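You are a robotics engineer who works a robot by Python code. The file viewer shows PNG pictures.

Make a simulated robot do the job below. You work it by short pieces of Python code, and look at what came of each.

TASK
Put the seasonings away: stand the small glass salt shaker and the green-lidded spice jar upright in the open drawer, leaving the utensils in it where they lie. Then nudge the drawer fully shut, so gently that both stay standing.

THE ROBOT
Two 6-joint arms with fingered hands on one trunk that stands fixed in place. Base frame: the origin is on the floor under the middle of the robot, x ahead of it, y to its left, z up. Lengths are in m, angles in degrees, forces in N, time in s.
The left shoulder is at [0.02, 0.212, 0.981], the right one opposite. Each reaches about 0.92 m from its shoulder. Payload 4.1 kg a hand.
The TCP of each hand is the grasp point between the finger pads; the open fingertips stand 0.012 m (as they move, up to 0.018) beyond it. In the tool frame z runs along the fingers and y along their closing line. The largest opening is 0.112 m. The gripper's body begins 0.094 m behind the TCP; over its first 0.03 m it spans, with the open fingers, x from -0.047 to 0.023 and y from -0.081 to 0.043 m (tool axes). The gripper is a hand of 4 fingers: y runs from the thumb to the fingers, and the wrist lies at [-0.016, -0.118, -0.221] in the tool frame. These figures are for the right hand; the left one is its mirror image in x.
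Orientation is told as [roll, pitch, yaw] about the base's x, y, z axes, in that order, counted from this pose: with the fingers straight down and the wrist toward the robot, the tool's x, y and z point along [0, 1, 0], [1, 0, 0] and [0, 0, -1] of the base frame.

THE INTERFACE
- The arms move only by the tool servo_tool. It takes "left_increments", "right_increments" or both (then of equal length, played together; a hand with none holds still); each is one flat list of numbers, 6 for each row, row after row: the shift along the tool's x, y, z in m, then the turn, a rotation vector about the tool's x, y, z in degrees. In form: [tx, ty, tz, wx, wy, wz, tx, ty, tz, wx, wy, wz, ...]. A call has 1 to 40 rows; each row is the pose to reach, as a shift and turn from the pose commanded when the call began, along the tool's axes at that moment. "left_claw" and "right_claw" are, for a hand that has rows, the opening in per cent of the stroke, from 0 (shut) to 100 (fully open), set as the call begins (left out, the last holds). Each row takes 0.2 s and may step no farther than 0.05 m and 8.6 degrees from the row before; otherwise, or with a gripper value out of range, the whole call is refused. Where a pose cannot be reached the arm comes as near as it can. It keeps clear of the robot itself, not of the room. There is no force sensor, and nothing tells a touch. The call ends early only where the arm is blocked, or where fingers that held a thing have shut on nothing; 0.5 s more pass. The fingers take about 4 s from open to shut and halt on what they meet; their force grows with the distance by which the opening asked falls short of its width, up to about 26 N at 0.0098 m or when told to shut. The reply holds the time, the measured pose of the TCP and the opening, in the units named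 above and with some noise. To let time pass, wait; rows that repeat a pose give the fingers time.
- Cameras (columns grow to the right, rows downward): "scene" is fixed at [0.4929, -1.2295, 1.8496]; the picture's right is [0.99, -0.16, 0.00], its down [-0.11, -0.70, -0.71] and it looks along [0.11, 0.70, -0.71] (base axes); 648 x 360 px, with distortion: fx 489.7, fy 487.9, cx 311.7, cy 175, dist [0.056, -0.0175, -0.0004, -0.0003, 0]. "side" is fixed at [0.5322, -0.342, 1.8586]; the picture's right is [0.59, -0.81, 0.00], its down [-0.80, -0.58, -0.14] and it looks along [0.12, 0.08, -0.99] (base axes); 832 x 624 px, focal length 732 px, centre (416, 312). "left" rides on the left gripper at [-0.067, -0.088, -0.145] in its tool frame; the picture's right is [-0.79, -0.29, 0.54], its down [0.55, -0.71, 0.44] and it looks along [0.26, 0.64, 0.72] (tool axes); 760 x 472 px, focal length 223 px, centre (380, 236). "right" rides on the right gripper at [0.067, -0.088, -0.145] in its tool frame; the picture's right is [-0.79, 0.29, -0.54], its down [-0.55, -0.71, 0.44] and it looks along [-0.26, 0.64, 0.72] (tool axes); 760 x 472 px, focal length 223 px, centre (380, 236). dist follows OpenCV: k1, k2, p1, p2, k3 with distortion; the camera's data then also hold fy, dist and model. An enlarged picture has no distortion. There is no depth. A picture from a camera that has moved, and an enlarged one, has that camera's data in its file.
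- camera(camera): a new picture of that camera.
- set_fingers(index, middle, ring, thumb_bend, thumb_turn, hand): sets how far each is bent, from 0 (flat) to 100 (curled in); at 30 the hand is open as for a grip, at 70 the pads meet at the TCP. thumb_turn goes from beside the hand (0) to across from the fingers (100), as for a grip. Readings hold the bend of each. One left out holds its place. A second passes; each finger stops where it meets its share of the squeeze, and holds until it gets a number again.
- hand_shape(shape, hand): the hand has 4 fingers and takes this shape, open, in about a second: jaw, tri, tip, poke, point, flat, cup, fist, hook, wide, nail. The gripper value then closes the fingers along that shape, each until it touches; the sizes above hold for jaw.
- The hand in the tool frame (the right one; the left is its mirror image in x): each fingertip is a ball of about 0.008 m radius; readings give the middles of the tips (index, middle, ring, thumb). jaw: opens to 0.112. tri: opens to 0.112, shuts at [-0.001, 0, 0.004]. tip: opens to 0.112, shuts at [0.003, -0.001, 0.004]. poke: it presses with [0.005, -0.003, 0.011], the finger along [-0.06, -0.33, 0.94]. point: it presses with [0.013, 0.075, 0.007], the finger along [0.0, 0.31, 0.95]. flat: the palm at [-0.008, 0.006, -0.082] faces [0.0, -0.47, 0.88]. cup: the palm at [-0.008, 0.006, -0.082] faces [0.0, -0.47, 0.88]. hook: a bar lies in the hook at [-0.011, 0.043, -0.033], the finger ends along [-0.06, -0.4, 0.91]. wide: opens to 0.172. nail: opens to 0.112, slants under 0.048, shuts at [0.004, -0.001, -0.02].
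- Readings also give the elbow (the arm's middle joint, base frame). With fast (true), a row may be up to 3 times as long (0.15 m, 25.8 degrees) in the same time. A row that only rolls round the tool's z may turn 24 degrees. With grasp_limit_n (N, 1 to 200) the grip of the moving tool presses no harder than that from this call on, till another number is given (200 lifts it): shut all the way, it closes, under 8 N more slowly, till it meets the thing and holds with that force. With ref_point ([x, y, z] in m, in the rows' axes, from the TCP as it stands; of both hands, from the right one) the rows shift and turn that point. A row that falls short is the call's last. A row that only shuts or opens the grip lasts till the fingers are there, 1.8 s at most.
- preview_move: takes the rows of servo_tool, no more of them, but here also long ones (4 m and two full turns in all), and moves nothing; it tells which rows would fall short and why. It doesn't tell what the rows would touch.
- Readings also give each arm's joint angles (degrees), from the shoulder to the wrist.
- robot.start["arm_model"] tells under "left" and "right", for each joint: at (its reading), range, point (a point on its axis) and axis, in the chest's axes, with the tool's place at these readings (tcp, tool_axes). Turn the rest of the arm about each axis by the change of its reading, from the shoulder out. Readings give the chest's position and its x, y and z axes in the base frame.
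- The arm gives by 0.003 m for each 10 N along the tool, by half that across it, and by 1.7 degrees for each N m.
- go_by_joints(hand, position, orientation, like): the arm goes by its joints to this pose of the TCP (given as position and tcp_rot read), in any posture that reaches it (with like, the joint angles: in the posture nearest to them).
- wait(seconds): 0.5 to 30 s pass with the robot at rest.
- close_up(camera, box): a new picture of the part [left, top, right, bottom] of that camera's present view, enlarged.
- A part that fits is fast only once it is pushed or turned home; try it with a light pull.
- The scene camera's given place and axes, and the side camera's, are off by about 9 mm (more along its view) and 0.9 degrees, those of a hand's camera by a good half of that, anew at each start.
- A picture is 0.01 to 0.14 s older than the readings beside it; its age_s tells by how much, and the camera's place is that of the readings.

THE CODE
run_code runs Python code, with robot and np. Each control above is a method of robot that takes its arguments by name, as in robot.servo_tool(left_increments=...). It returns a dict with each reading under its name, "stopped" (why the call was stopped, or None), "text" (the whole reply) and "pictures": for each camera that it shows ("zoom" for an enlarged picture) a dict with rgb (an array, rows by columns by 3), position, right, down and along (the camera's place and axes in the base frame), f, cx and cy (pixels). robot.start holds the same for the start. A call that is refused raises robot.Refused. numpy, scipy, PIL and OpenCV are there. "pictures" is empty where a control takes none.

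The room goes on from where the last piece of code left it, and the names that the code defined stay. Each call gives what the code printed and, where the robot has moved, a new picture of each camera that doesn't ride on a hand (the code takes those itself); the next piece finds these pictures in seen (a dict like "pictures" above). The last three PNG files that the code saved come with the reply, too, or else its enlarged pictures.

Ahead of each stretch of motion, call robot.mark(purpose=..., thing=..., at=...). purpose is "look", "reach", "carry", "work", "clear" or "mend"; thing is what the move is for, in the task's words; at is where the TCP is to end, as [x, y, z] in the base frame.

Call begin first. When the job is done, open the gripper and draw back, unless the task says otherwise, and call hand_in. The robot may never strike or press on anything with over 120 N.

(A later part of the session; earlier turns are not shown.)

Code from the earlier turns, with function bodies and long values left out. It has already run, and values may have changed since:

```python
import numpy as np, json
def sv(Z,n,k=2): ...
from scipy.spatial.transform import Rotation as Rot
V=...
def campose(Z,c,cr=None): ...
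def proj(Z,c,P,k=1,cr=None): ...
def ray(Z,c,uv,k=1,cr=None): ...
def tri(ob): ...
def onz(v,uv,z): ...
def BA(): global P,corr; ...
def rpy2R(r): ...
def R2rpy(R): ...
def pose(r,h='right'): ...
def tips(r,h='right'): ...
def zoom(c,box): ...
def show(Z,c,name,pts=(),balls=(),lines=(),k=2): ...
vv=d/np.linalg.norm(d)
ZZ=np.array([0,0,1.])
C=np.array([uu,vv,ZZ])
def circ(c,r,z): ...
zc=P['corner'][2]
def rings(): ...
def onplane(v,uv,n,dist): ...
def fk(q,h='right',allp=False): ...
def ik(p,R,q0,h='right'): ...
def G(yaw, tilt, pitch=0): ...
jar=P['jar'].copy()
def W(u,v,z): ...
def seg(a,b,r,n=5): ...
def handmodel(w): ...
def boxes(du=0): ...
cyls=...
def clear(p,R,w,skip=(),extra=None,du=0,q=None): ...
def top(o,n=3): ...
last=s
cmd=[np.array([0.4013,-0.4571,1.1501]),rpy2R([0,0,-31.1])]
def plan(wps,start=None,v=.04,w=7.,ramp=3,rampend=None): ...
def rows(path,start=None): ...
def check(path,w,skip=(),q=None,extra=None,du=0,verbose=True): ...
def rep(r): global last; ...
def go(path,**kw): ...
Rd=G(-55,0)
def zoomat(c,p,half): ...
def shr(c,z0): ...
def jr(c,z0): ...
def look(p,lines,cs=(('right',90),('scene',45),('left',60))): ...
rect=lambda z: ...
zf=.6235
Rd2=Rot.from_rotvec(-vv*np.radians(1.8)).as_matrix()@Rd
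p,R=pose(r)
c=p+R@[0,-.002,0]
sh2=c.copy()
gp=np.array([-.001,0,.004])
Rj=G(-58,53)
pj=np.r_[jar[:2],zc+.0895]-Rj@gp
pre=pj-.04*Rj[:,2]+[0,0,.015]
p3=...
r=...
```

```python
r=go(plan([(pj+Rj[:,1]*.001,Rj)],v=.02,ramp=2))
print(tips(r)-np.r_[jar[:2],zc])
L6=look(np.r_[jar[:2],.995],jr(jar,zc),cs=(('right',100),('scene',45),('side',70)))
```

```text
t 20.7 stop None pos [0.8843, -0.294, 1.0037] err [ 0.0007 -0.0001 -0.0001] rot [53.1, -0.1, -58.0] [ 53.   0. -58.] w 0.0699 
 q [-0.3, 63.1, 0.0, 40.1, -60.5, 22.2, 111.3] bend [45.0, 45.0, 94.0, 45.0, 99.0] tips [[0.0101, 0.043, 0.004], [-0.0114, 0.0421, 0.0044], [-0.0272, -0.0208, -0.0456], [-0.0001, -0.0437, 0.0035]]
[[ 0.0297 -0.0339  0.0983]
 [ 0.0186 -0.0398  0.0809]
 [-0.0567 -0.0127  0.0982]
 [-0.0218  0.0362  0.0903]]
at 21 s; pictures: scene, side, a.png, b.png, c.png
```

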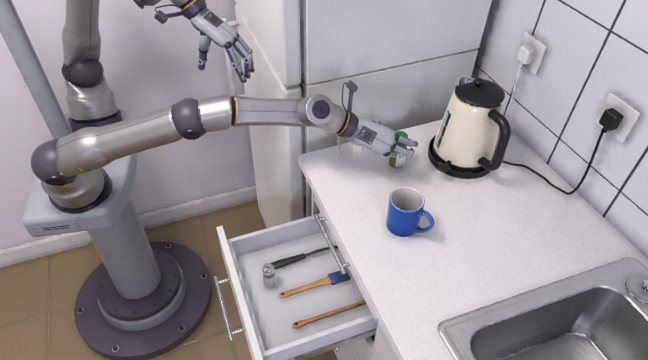

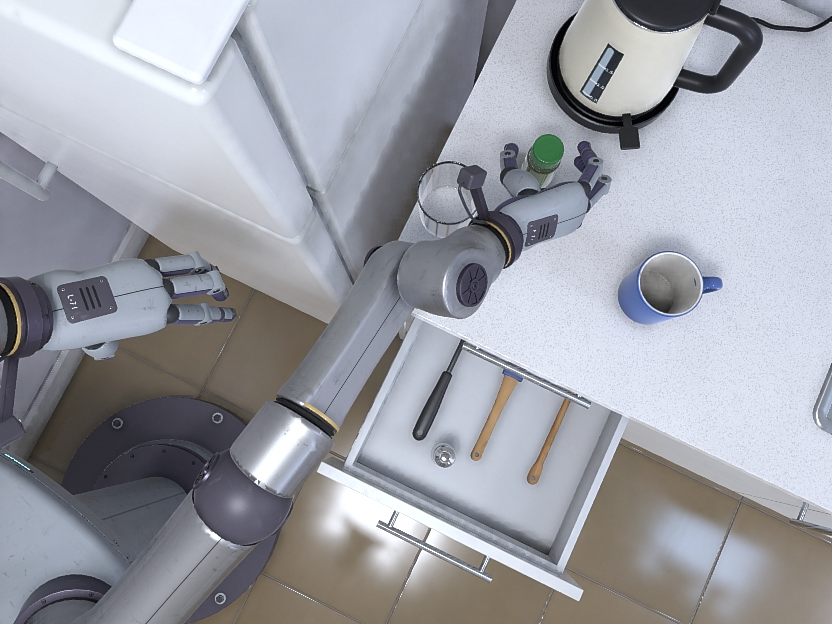

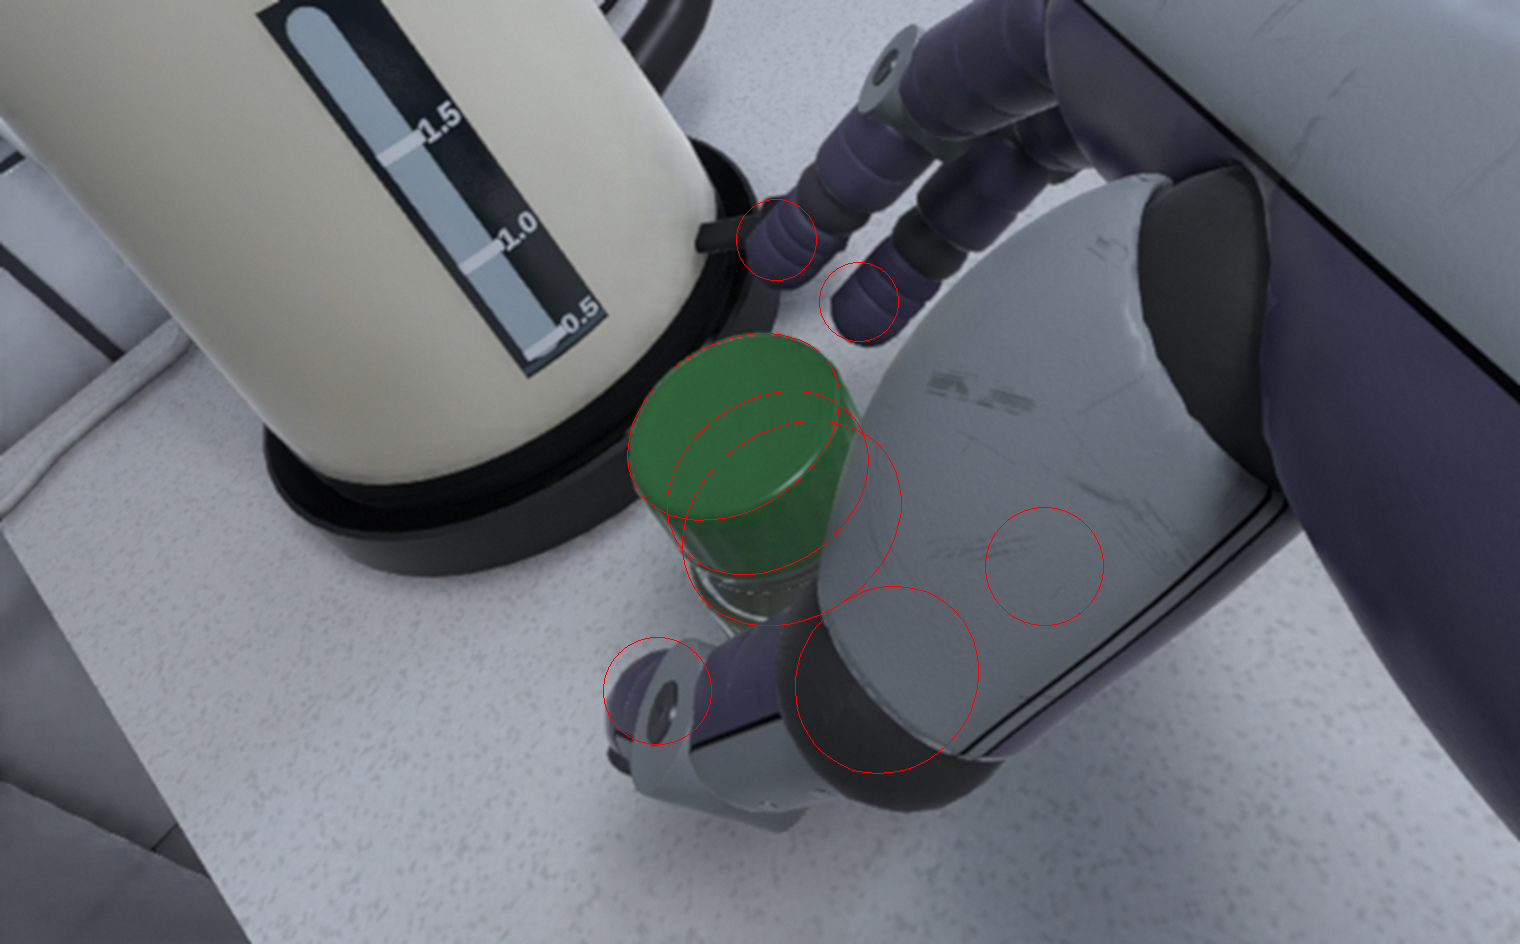

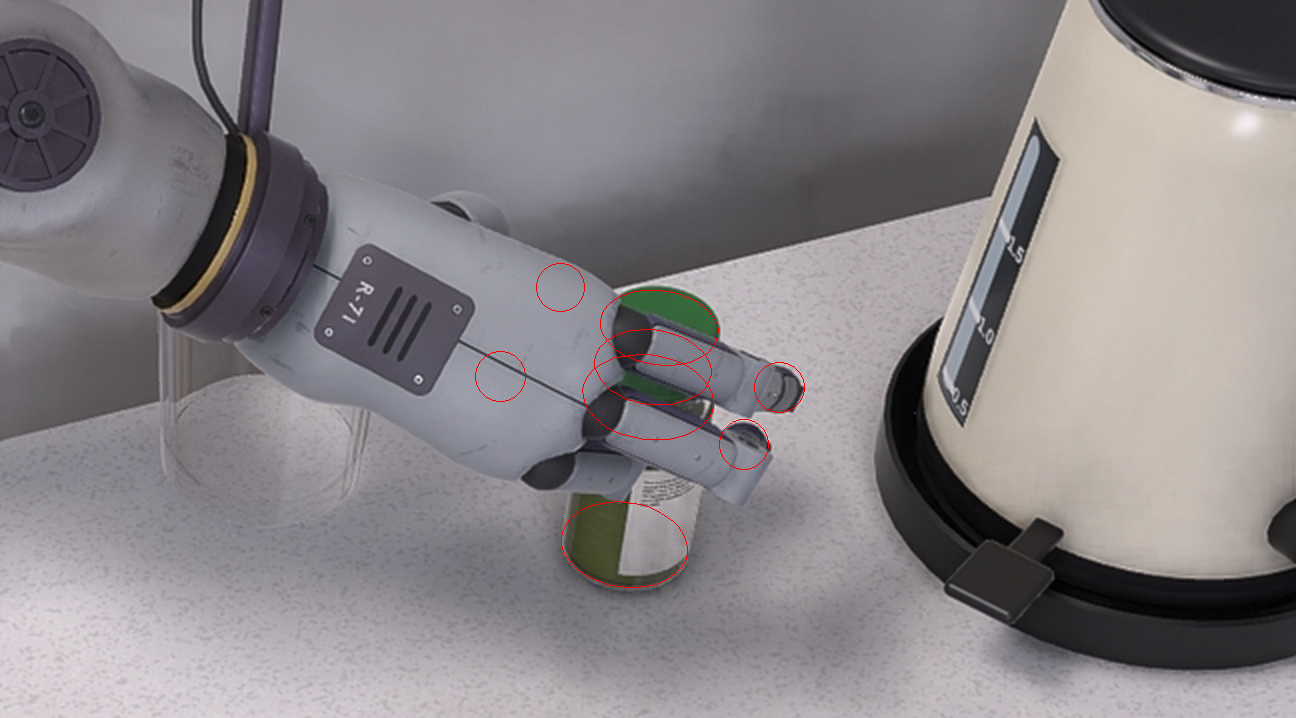

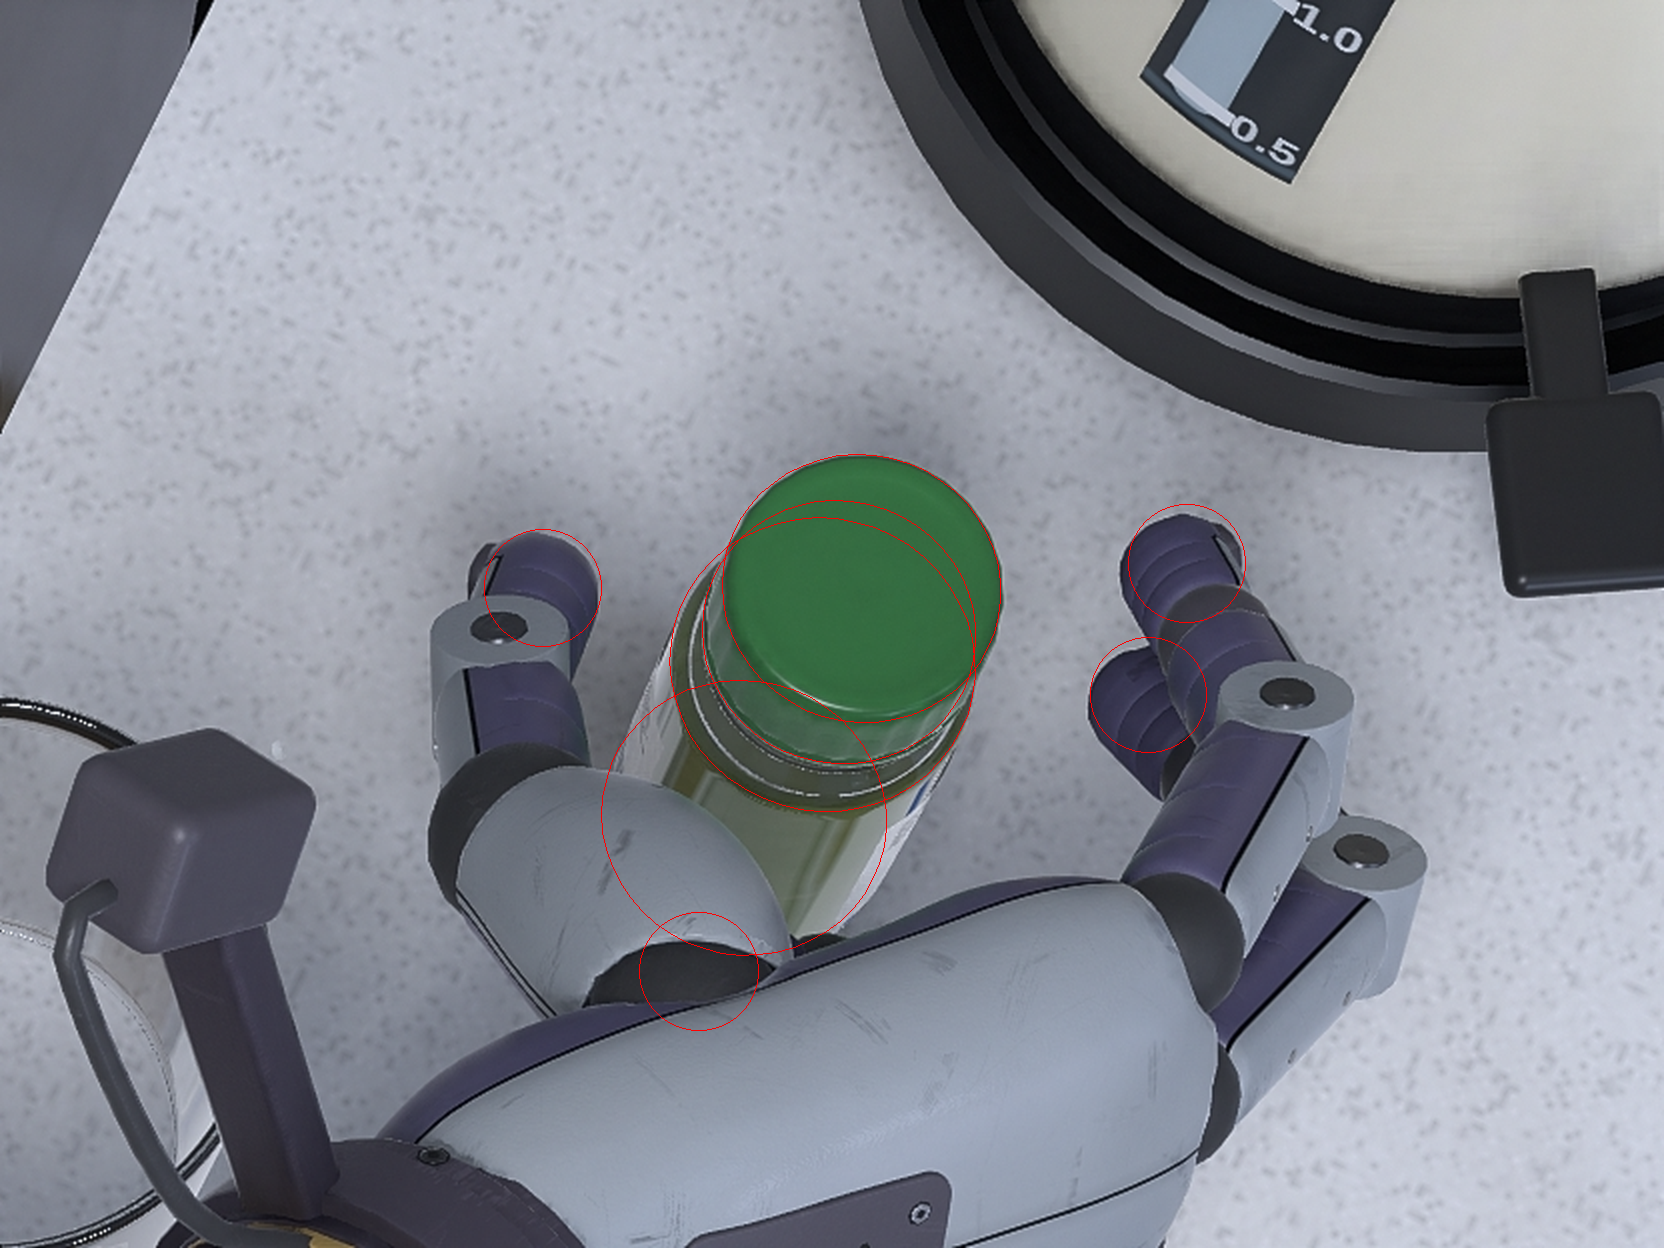

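```python
r=go([tuple(cmd)],right_claw=0,grasp_limit_n=9)
print(tips(r)-np.r_[jar[:2],zc])
L7=look(np.r_[jar[:2],.995],jr(jar,zc),cs=(('right',100),('scene',45),('side',70)))
pg,Rg=pose(r)
jbase=Rg.T@(np.r_[jar[:2],zc]-pg);jax=Rg.T@ZZ
ex=(np.array([jbase+jax*h for h in (.02,.05,.083)]),np.array([.024,.022,.022]))
Rp=G(-38,53)
def at(u,v,z,R): return (W(u,v,z)-R@jbase,R)
p4=plan([at(.812,-.446,zc+.025,Rj),at(.72,-.49,zc+.05,G(-34,53)),at(.60,-.55,zc+.05,G(-15,53)),at(.51,-.595,zc+.025,G(-12,53)),at(.49,-.607,.83,G(-18,53)),at(.49,-.607,.72,G(-30,53)),at(.49,-.607,zf+.028,Rp)],v=.036,w=6)
q=check(p4,.04,('jar',),extra=ex)
print(robot.preview_move(right_increments=rows(p4))['text'])
```

```text
t 23.0 stop None pos [0.8844, -0.2942, 1.0036] err [ 0.0008 -0.0003 -0.0002] rot [53.1, -0.1, -58.0] [ 53.   0. -58.] w 0.0322 
 q [-0.3, 63.1, 0.0, 40.1, -60.7, 22.2, 111.4] bend [59.0, 60.0, 99.0, 57.0, 100.0] tips [[0.008, 0.0228, 0.0055], [-0.0113, 0.0212, 0.0036], [-0.027, -0.0241, -0.0546], [-0.0003, -0.0272, 0.003]]
[[ 0.0191 -0.017   0.0956]
 [ 0.0071 -0.0226  0.0813]
 [-0.0644 -0.0138  0.1036]
 [-0.0134  0.0217  0.0904]]
[ 0.816 -0.447  1.012] [ -1.  63.   0.  38. -57.  24. 107.] 0.0 [('counter', 0.004), ('cab', 0.025)]
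[ 0.81  -0.449  1.03 ] [ -1.  61.   0.  38. -54.  25. 104.] 0.0 [('counter', 0.022), ('cab', 0.043)]
[ 0.788 -0.458  1.043] [  0.  55.   0.  46. -46.  21.  95.] 0.0 [('counter', 0.035), ('glass', 0.053)]
[ 0.769 -0.468  1.048] [  2.  53.   0.  42. -23.  23.  69.] 0.0 [('counter', 0.041), ('glass', 0.053)]
[ 0.75  -0.477  1.052] [ 4. 53.  0. 37. -3. 29. 47.] 0.0 [('counter', 0.044), ('glass', 0.055)]
[ 0.729 -0.488  1.053] [ 8. 52.  0. 31. 10. 37. 31.] 0.0 [('counter', 0.046), ('mug', 0.053)]
[ 0.702 -0.502  1.054] [12. 52.  0. 27. 19. 46. 20.] 0.0 [('counter', 0.046), ('mug', 0.048)]
[ 0.673 -0.516  1.054] [16. 53.  0. 21. 26. 56. 13.] 0.0 [('counter', 0.046), ('mug', 0.047)]
[ 0.642 -0.532  1.054] [20. 58.  0.  7. 29. 70. 10.] 0.05 [('counter', 0.046), ('mug', 0.054)]
[ 0.611 -0.547  1.054] [23. 57.  0.  6. 33. 75.  6.] 0.19 [('counter', 0.046), ('cab', 0.067)]
[ 0.58  -0.563  1.052] [27. 54.  0. 10. 36. 78.  2.] 0.0 [('counter', 0.045), ('cab', 0.073)]
[ 0.55  -0.578  1.046] [30. 49.  0. 20. 39. 77. -5.] 0.0 [('counter', 0.046), ('cab', 0.084)]
[ 0.52  -0.593  1.036] [ 34.  46.   0.  26.  42.  77. -10.] 0.0 [('counter', 0.055), ('cab', 0.098)]
[ 0.503 -0.602  1.009] [ 36.  44.   0.  34.  44.  74. -16.] 0.0 [('counter', 0.057), ('cab', 0.1)]
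[ 0.495 -0.607  0.975] [ 38.  43.   0.  42.  46.  69. -22.] 0.0 [('counter', 0.06), ('thandle', 0.096)]
[ 0.492 -0.609  0.941] [ 40.  43.   0.  49.  49.  64. -27.] 0.0 [('counter', 0.056), ('thandle', 0.076)]
[ 0.491 -0.61   0.907] [ 41.  44.   0.  54.  52.  58. -32.] 0.0 [('counter', 0.049), ('thandle', 0.063)]
[ 0.49  -0.61   0.872] [ 42.  44.   0.  60.  57.  52. -38.] 0.0 [('counter', 0.047), ('thandle', 0.06)]
[ 0.49  -0.61   0.837] [ 43.  46.   0.  64.  62.  47. -44.] 0.0 [('thandle', 0.052), ('counter', 0.053)]
[ 0.49  -0.61   0.803] [ 44.  48.   0.  68.  70.  42. -51.] 0.0 [('thandle', 0.045), ('floor', 0.066)]
[ 0.49  -0.61   0.772] [ 45.  50.   0.  70.  77.  39. -59.] 0.0 [('floor', 0.035), ('thandle', 0.051)]
[ 0.49  -0.61   0.752] [ 46.  52.   0.  72.  82.  38. -64.] 0.0 [('floor', 0.016), ('thandle', 0.057)]
[ 0.49  -0.61   0.744] [ 47.  52.   0.  72.  85.  37. -66.] 0.0 [('floor', 0.007), ('front', 0.053)]
worst [('counter', 0.004), ('floor', 0.007), ('cab', 0.025), ('glass', 0.039)]
every row is in reach
right fingertips at the last pose, as now bent (base frame): [[0.615, -0.52, 0.747], [0.607, -0.529, 0.732], [0.535, -0.545, 0.755], [0.571, -0.494, 0.741]]
at 23 s; pictures: scene, side, a.png, b.png, c.png
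```

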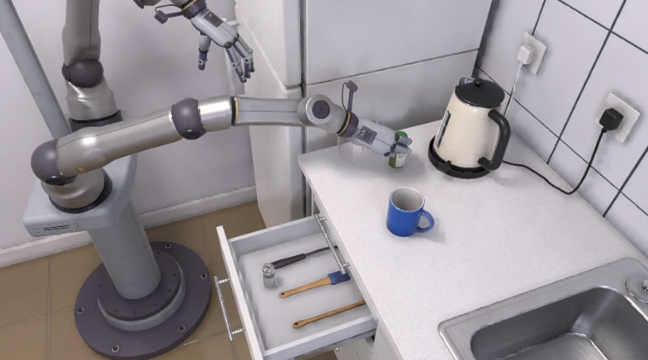

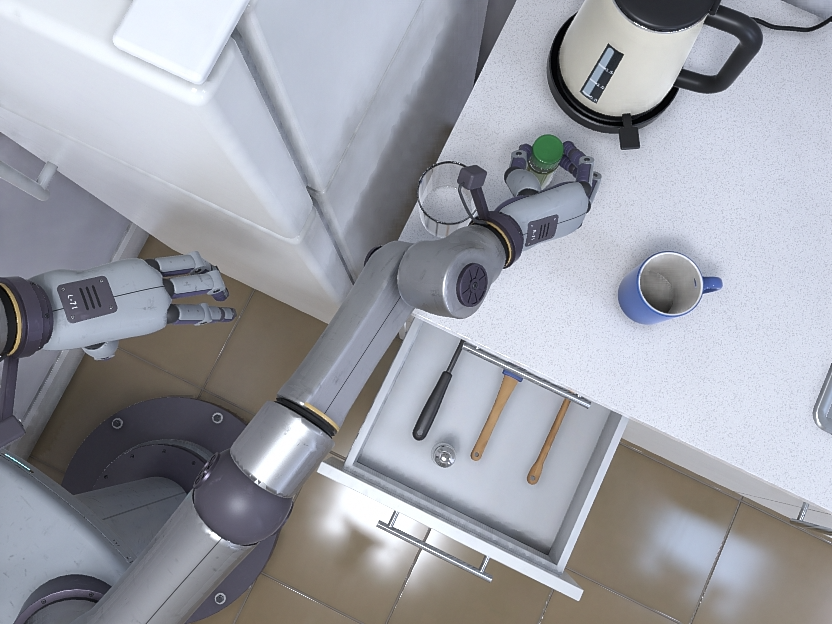

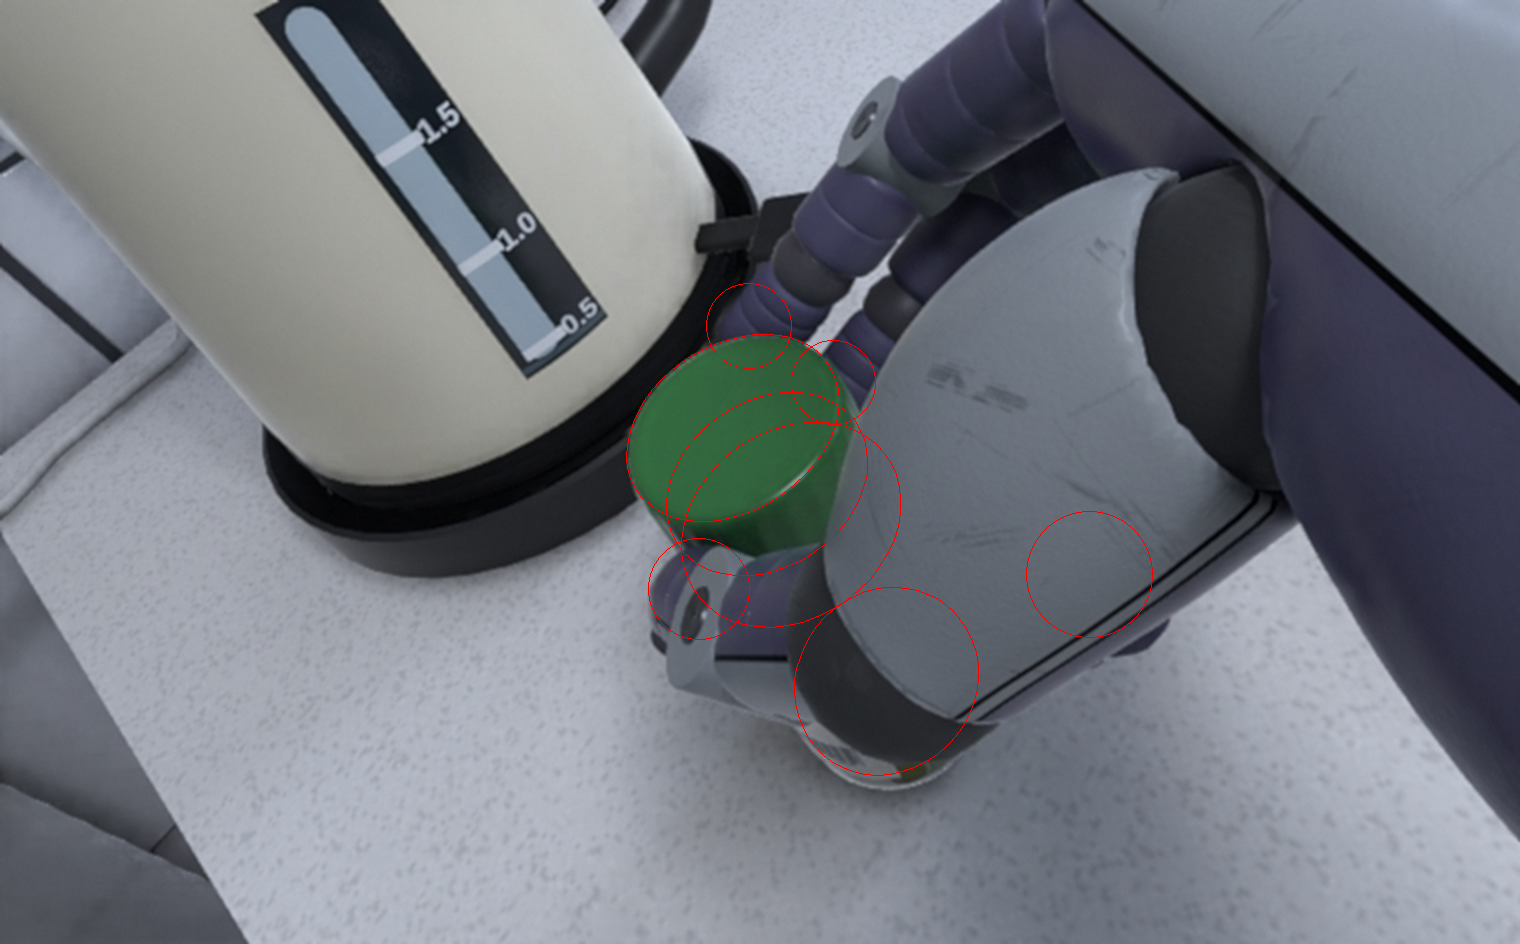

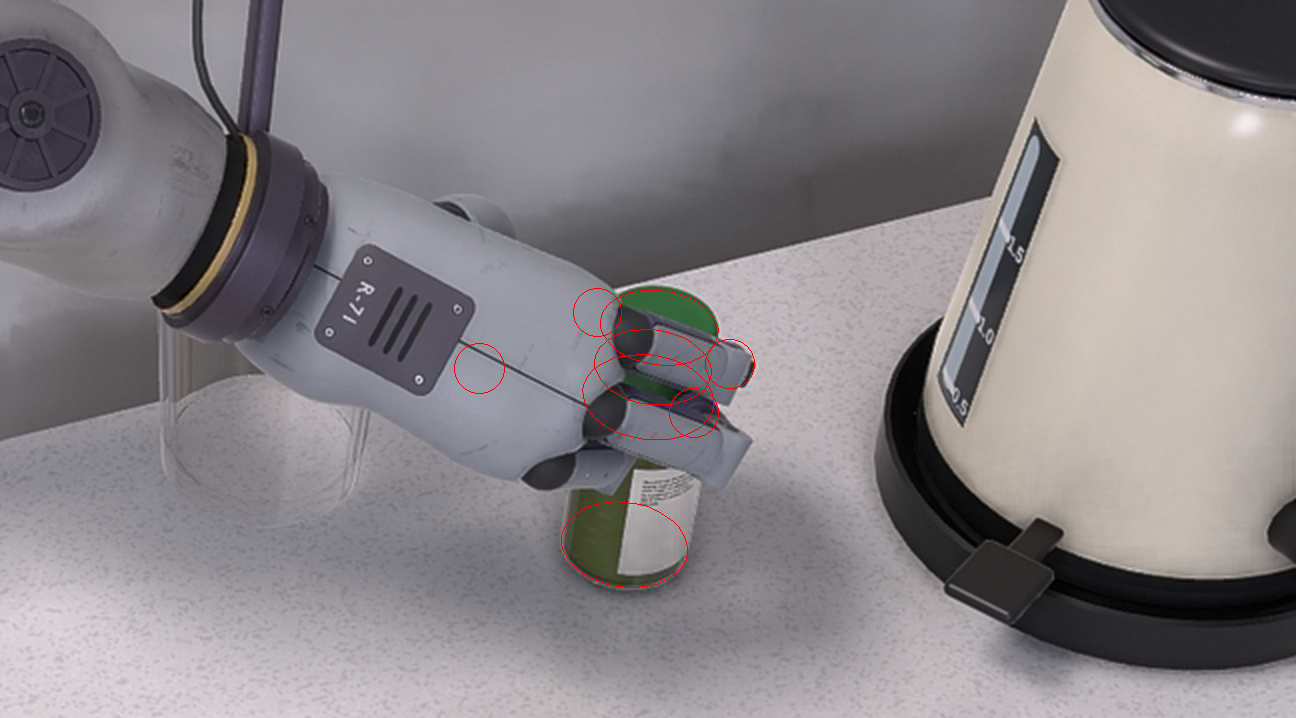

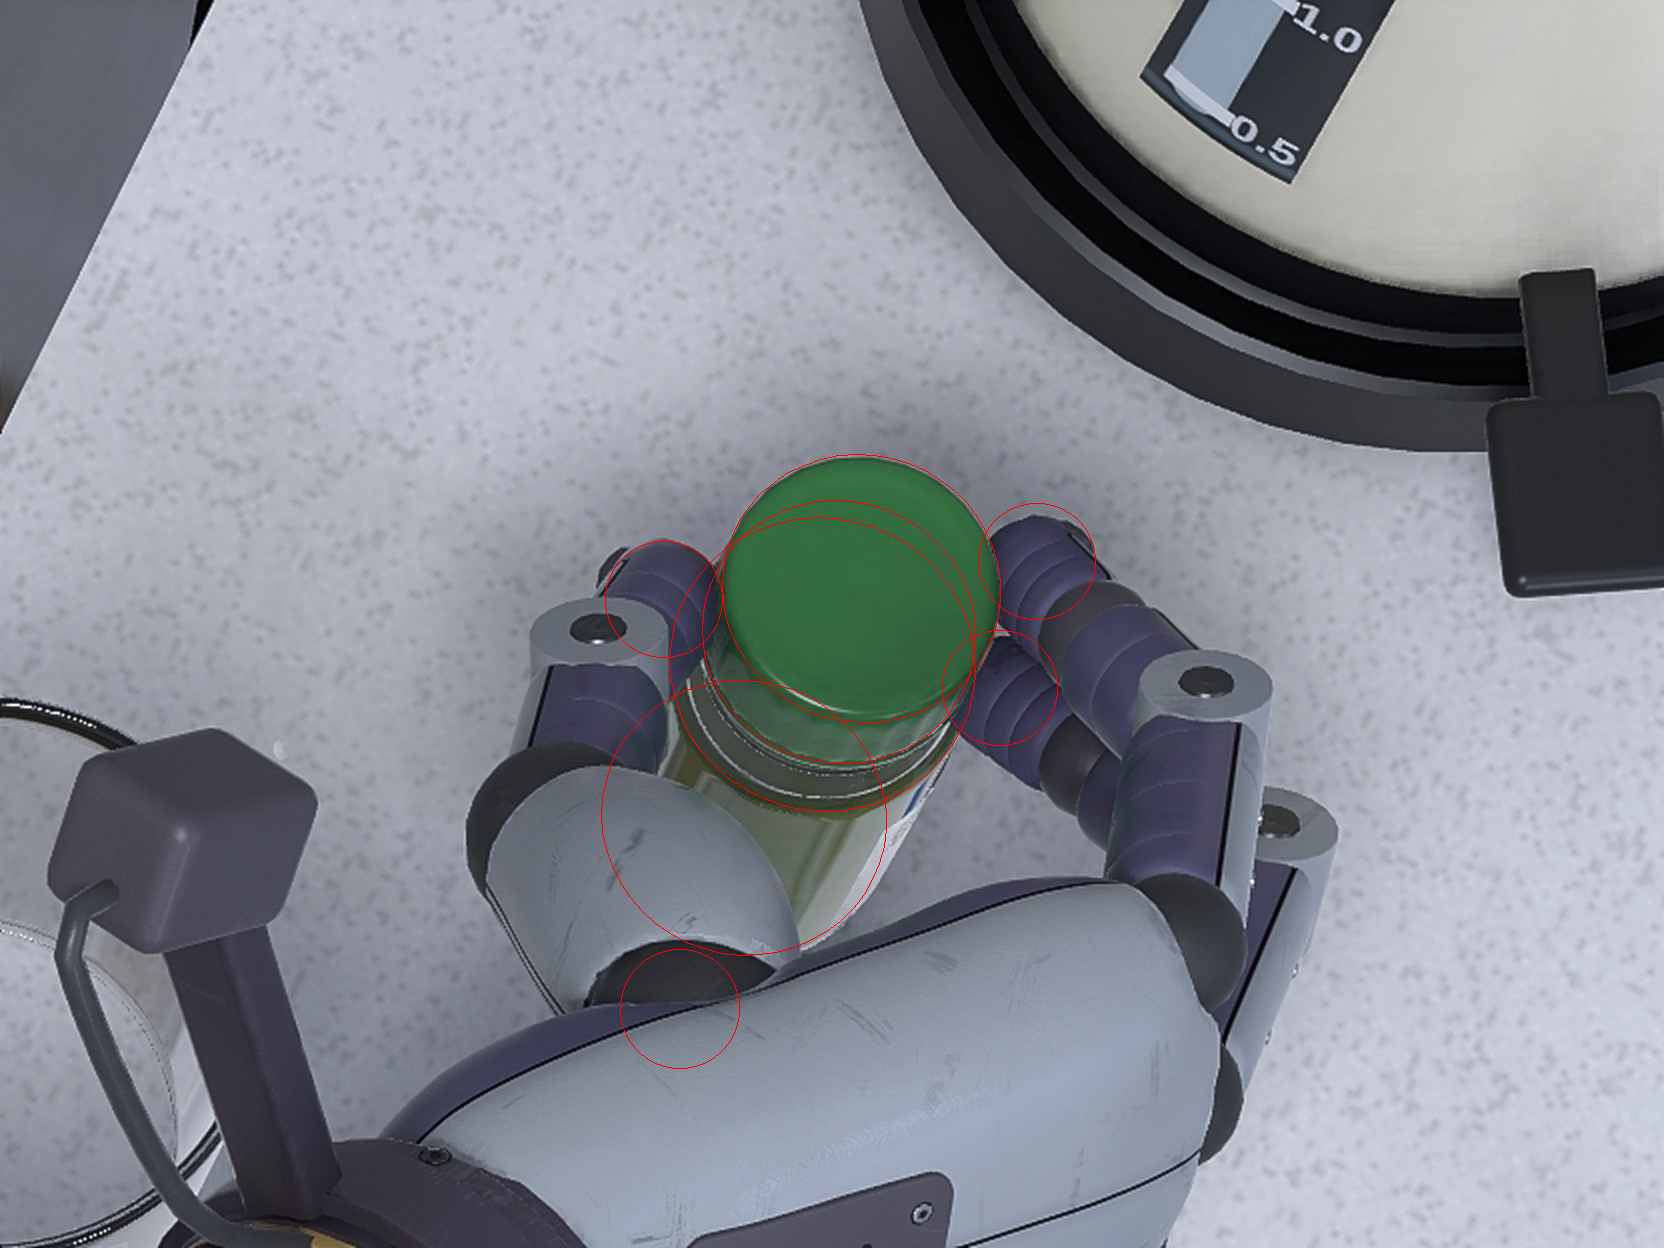

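```python
Rp=G(-36,53)
p4=plan([at(.812,-.446,zc+.025,Rj),at(.72,-.48,zc+.048,G(-36,53)),at(.60,-.535,zc+.048,G(-25,53)),at(.51,-.585,zc+.025,G(-23,53)),at(.492,-.607,.83,G(-26,53)),at(.492,-.608,.72,G(-32,53)),at(.492,-.608,zf+.028,Rp)],v=.034,w=4.5)
q=check(p4,.04,('jar',),extra=ex)
qs=[np.array(last['right_joint angles'])]
for p,R in p4: qs.append(ik(p,R,qs[-1])[0])
qs=np.array(qs);t=robot.preview_move(right_increments=rows(p4))['text'];print(t,np.abs(np.diff(qs,axis=0)).max(0))
if t.startswith('every') and qs[:,3].min()>25 and qs[:,5].min()>17 and np.abs(np.diff(qs,axis=0)).max()<26:
    robot.mark(purpose='carry',thing='green-lidded spice jar',at=[float(x) for x in at(.492,-.608,zf,Rp)[0]])
    r=go(p4)
    p,R=pose(r);c=p+R@jbase
    L8=look(c+[0,0,.05],jr(c,c[2])+[circ(c,.0215,zf)],cs=(('right',110),('scene',50),('left',50)))
```

```text
[ 0.816 -0.447  1.012] [ -1.  63.   0.  38. -57.  24. 107.] 0.0 [('counter', 0.004), ('cab', 0.025)]
[ 0.81  -0.449  1.029] [ -1.  62.   0.  38. -54.  25. 104.] 0.0 [('counter', 0.022), ('cab', 0.043)]
[ 0.791 -0.455  1.041] [  0.  55.   0.  47. -51.  21. 101.] 0.0 [('counter', 0.033), ('glass', 0.052)]
[ 0.776 -0.461  1.046] [  1.  53.   0.  47. -35.  20.  82.] 0.0 [('counter', 0.038), ('glass', 0.05)]
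[ 0.761 -0.466  1.049] [  2.  52.   0.  44. -16.  23.  61.] 0.0 [('counter', 0.041), ('glass', 0.048)]
[ 0.744 -0.473  1.051] [ 4. 51.  0. 41. -2. 28. 45.] 0.0 [('counter', 0.043), ('glass', 0.049)]
[ 0.723 -0.482  1.052] [ 7. 49.  0. 40. 10. 32. 31.] 0.0 [('counter', 0.044), ('glass', 0.055)]
[ 0.692 -0.495  1.052] [11. 45.  0. 42. 19. 37. 20.] 0.0 [('counter', 0.044), ('mug', 0.057)]
[ 0.661 -0.509  1.052] [14. 43.  0. 44. 26. 41. 11.] 0.0 [('counter', 0.044), ('mug', 0.061)]
[ 0.63  -0.523  1.052] [18. 40.  0. 46. 31. 45.  4.] 0.0 [('counter', 0.044), ('cab', 0.065)]
[ 0.6   -0.538  1.052] [22. 38.  0. 48. 35. 48. -1.] 0.0 [('counter', 0.044), ('cab', 0.067)]
[ 0.57  -0.553  1.049] [25. 35.  0. 51. 38. 51. -6.] 0.0 [('counter', 0.042), ('cab', 0.075)]
[ 0.54  -0.569  1.043] [ 29.  34.   0.  53.  41.  53. -10.] 0.0 [('counter', 0.047), ('cab', 0.087)]
[ 0.513 -0.585  1.031] [ 33.  33.   0.  55.  44.  56. -15.] 0.0 [('counter', 0.058), ('cab', 0.101)]
[ 0.501 -0.598  1.003] [ 36.  34.   0.  57.  47.  55. -20.] 0.0 [('counter', 0.057), ('cab', 0.099)]
[ 0.496 -0.605  0.97 ] [ 38.  36.   0.  59.  50.  53. -25.] 0.0 [('counter', 0.06), ('thandle', 0.092)]
[ 0.493 -0.609  0.937] [ 39.  38.   0.  62.  53.  51. -30.] 0.0 [('counter', 0.054), ('thandle', 0.072)]
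[ 0.492 -0.61   0.903] [ 41.  40.   0.  64.  57.  48. -35.] 0.0 [('counter', 0.047), ('thandle', 0.06)]
[ 0.492 -0.61   0.869] [ 42.  42.   0.  66.  61.  45. -40.] 0.0 [('counter', 0.049), ('thandle', 0.058)]
[ 0.492 -0.611  0.835] [ 43.  44.   0.  68.  66.  43. -46.] 0.0 [('thandle', 0.049), ('counter', 0.054)]
[ 0.492 -0.611  0.802] [ 44.  47.   0.  69.  71.  41. -52.] 0.0 [('thandle', 0.044), ('floor', 0.065)]
[ 0.492 -0.611  0.771] [ 45.  50.   0.  69.  76.  39. -58.] 0.0 [('floor', 0.035), ('thandle', 0.049)]
[ 0.492 -0.611  0.752] [ 46.  52.   0.  69.  79.  39. -61.] 0.0 [('floor', 0.015), ('thandle', 0.054)]
[ 0.492 -0.611  0.744] [ 46.  53.   0.  69.  81.  39. -63.] 0.0 [('floor', 0.007), ('front', 0.054)]
worst [('counter', 0.004), ('floor', 0.007), ('cab', 0.025), ('glass', 0.039)]
every row is in reach
right fingertips at the last pose, as now bent (base frame): [[0.617, -0.52, 0.747], [0.609, -0.529, 0.732], [0.539, -0.548, 0.755], [0.573, -0.495, 0.741]] [ 3.9086  6.1948  0.      9.3283 18.5571  4.9736 20.7393]
t 28.3 stop None pos [0.5943, -0.5155, 0.7434] err [ 0.0014 -0.0023 -0.0006] rot [52.8, -0.2, -35.8] [ 53.   0. -36.] w 0.0319 
 q [46.3, 53.5, 0.0, 68.7, 80.1, 38.6, -62.4] bend [59.0, 60.0, 100.0, 57.0, 100.0] tips [[0.008, 0.0228, 0.0055], [-0.0113, 0.0212, 0.0036], [-0.027, -0.0239, -0.0622], [-0.0003, -0.0272, 0.003]]
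at 28 s; pictures: scene, side, a.png, b.png, c.png
```

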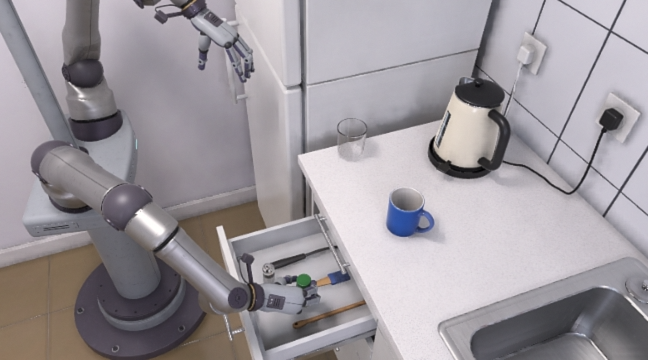

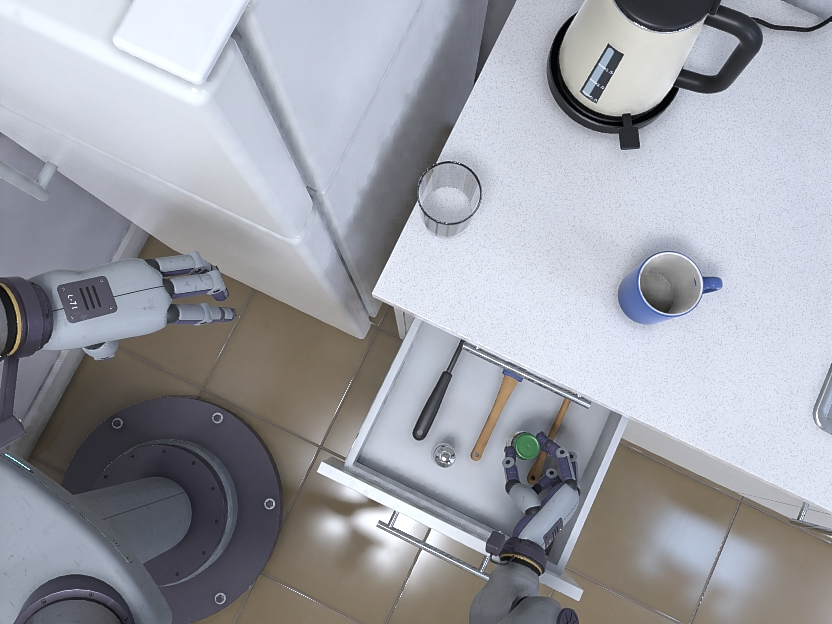

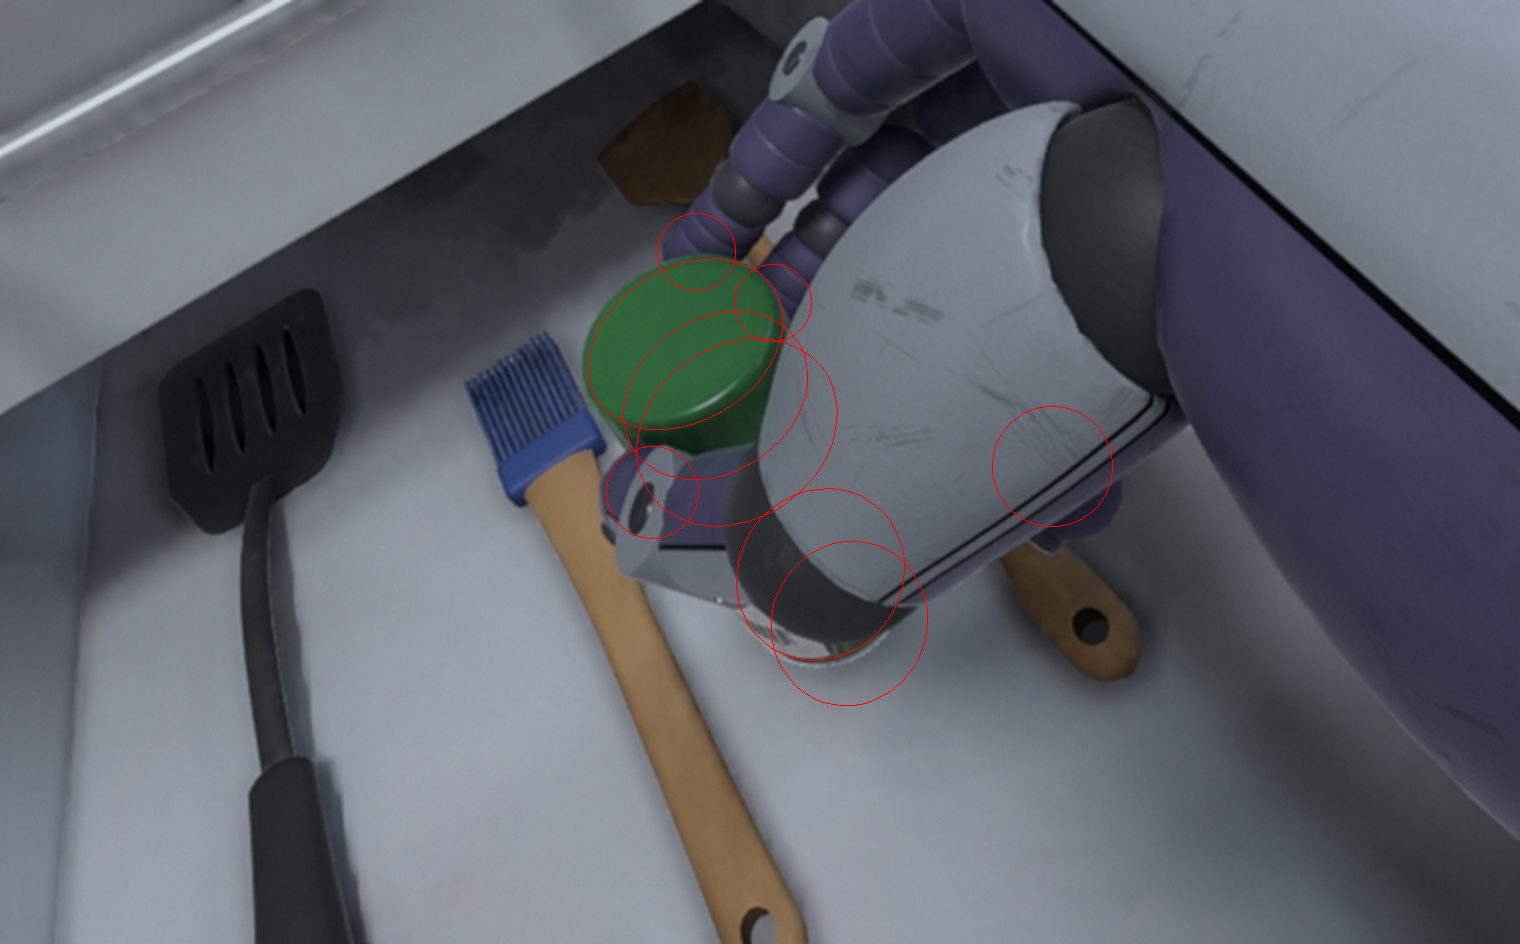

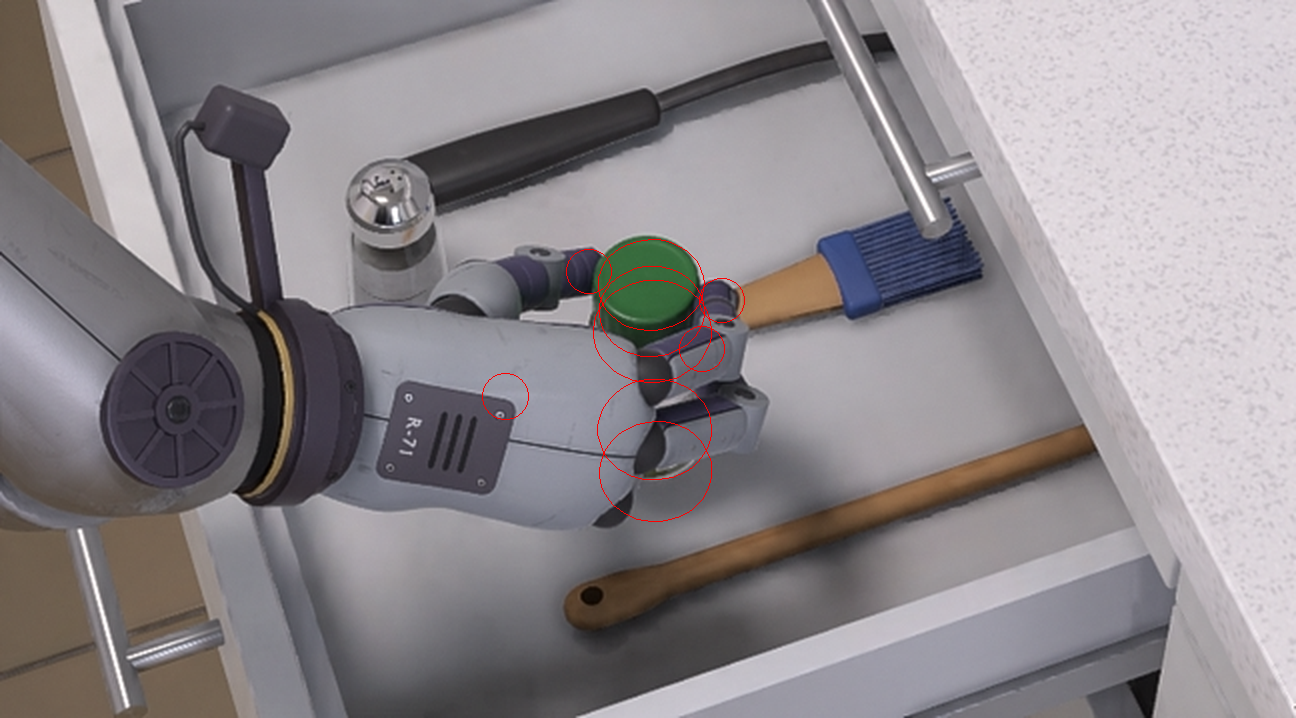

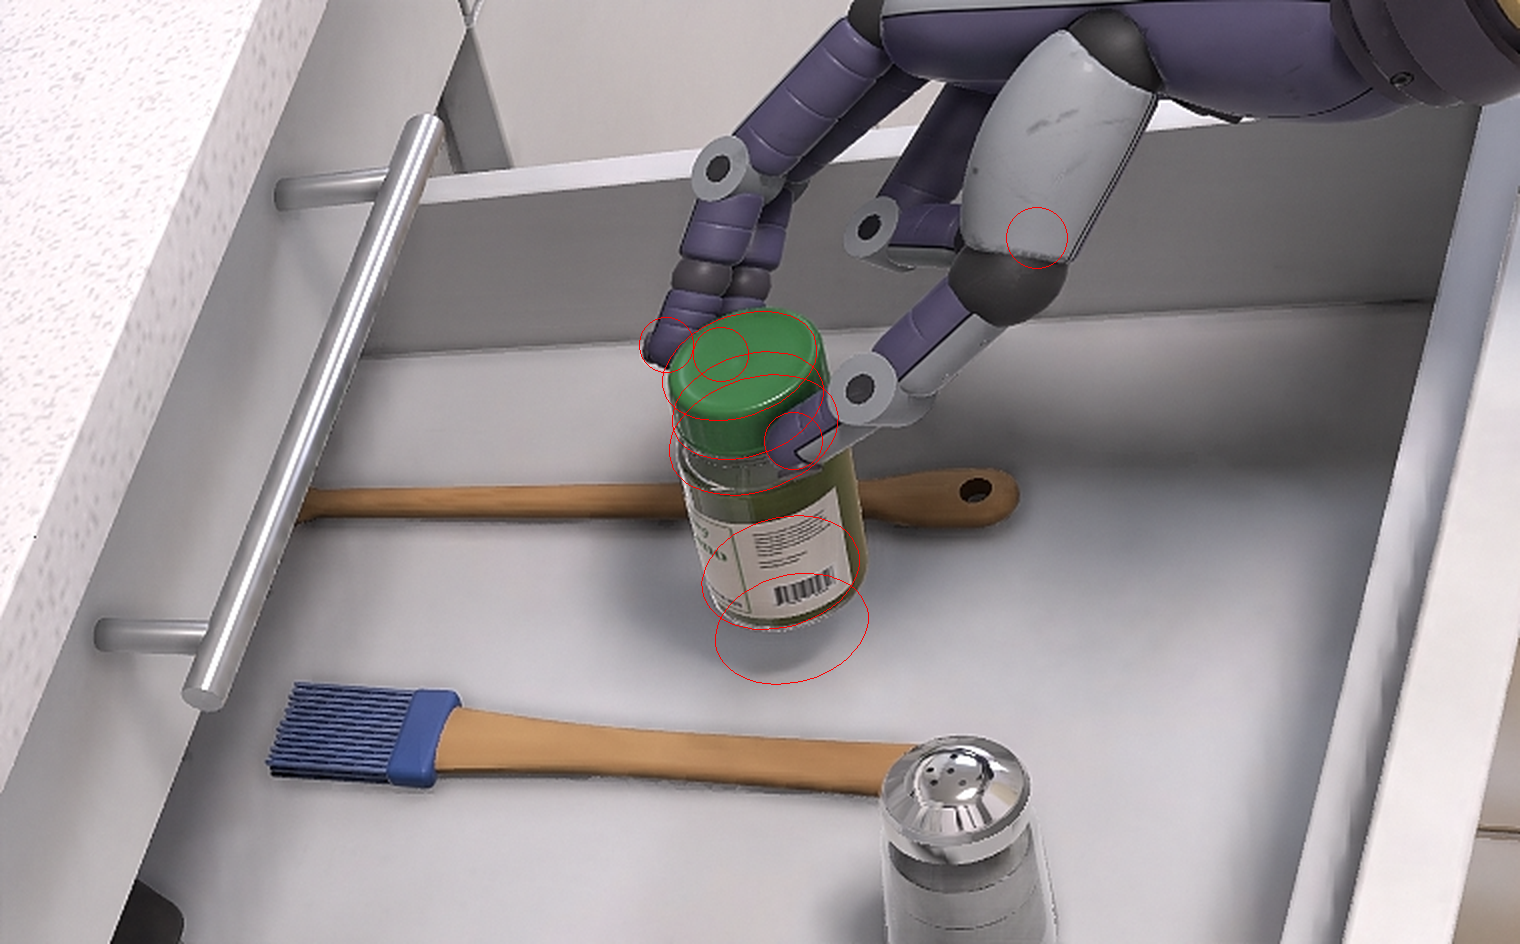

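```python
V[17]=(L8['scene'],'scene',2);V[18]=(L8['left'],'left',2)
print('shaker top',C@tri({17:(389,181),18:(951,773)}))
r=go(plan([at(.492,-.607,zf-.0003,Rp)],v=.008,ramp=2,rampend=3))
p,R=pose(r);c=p+R@jbase;print(C@c)
L9=look(c+[0,0,.05],jr(c,c[2]),cs=(('right',110),('side',80),('left',50)))
```

```text
shaker top [ 0.4227 -0.5081  0.7107]
t 29.8 stop None pos [0.5942, -0.5137, 0.7155] err [ 0.0015 -0.0015 -0.0002] rot [52.8, -0.2, -35.8] [ 53.   0. -36.] w 0.0319 
 q [47.0, 57.0, 0.0, 66.8, 81.7, 39.0, -65.0] bend [59.0, 60.0, 100.0, 57.0, 100.0] tips [[0.008, 0.0228, 0.0055], [-0.0113, 0.0212, 0.0036], [-0.027, -0.0239, -0.0622], [-0.0003, -0.0272, 0.003]]
[ 0.4931 -0.6092  0.623 ]
at 30 s; pictures: scene, side, a.png, b.png, c.png
```

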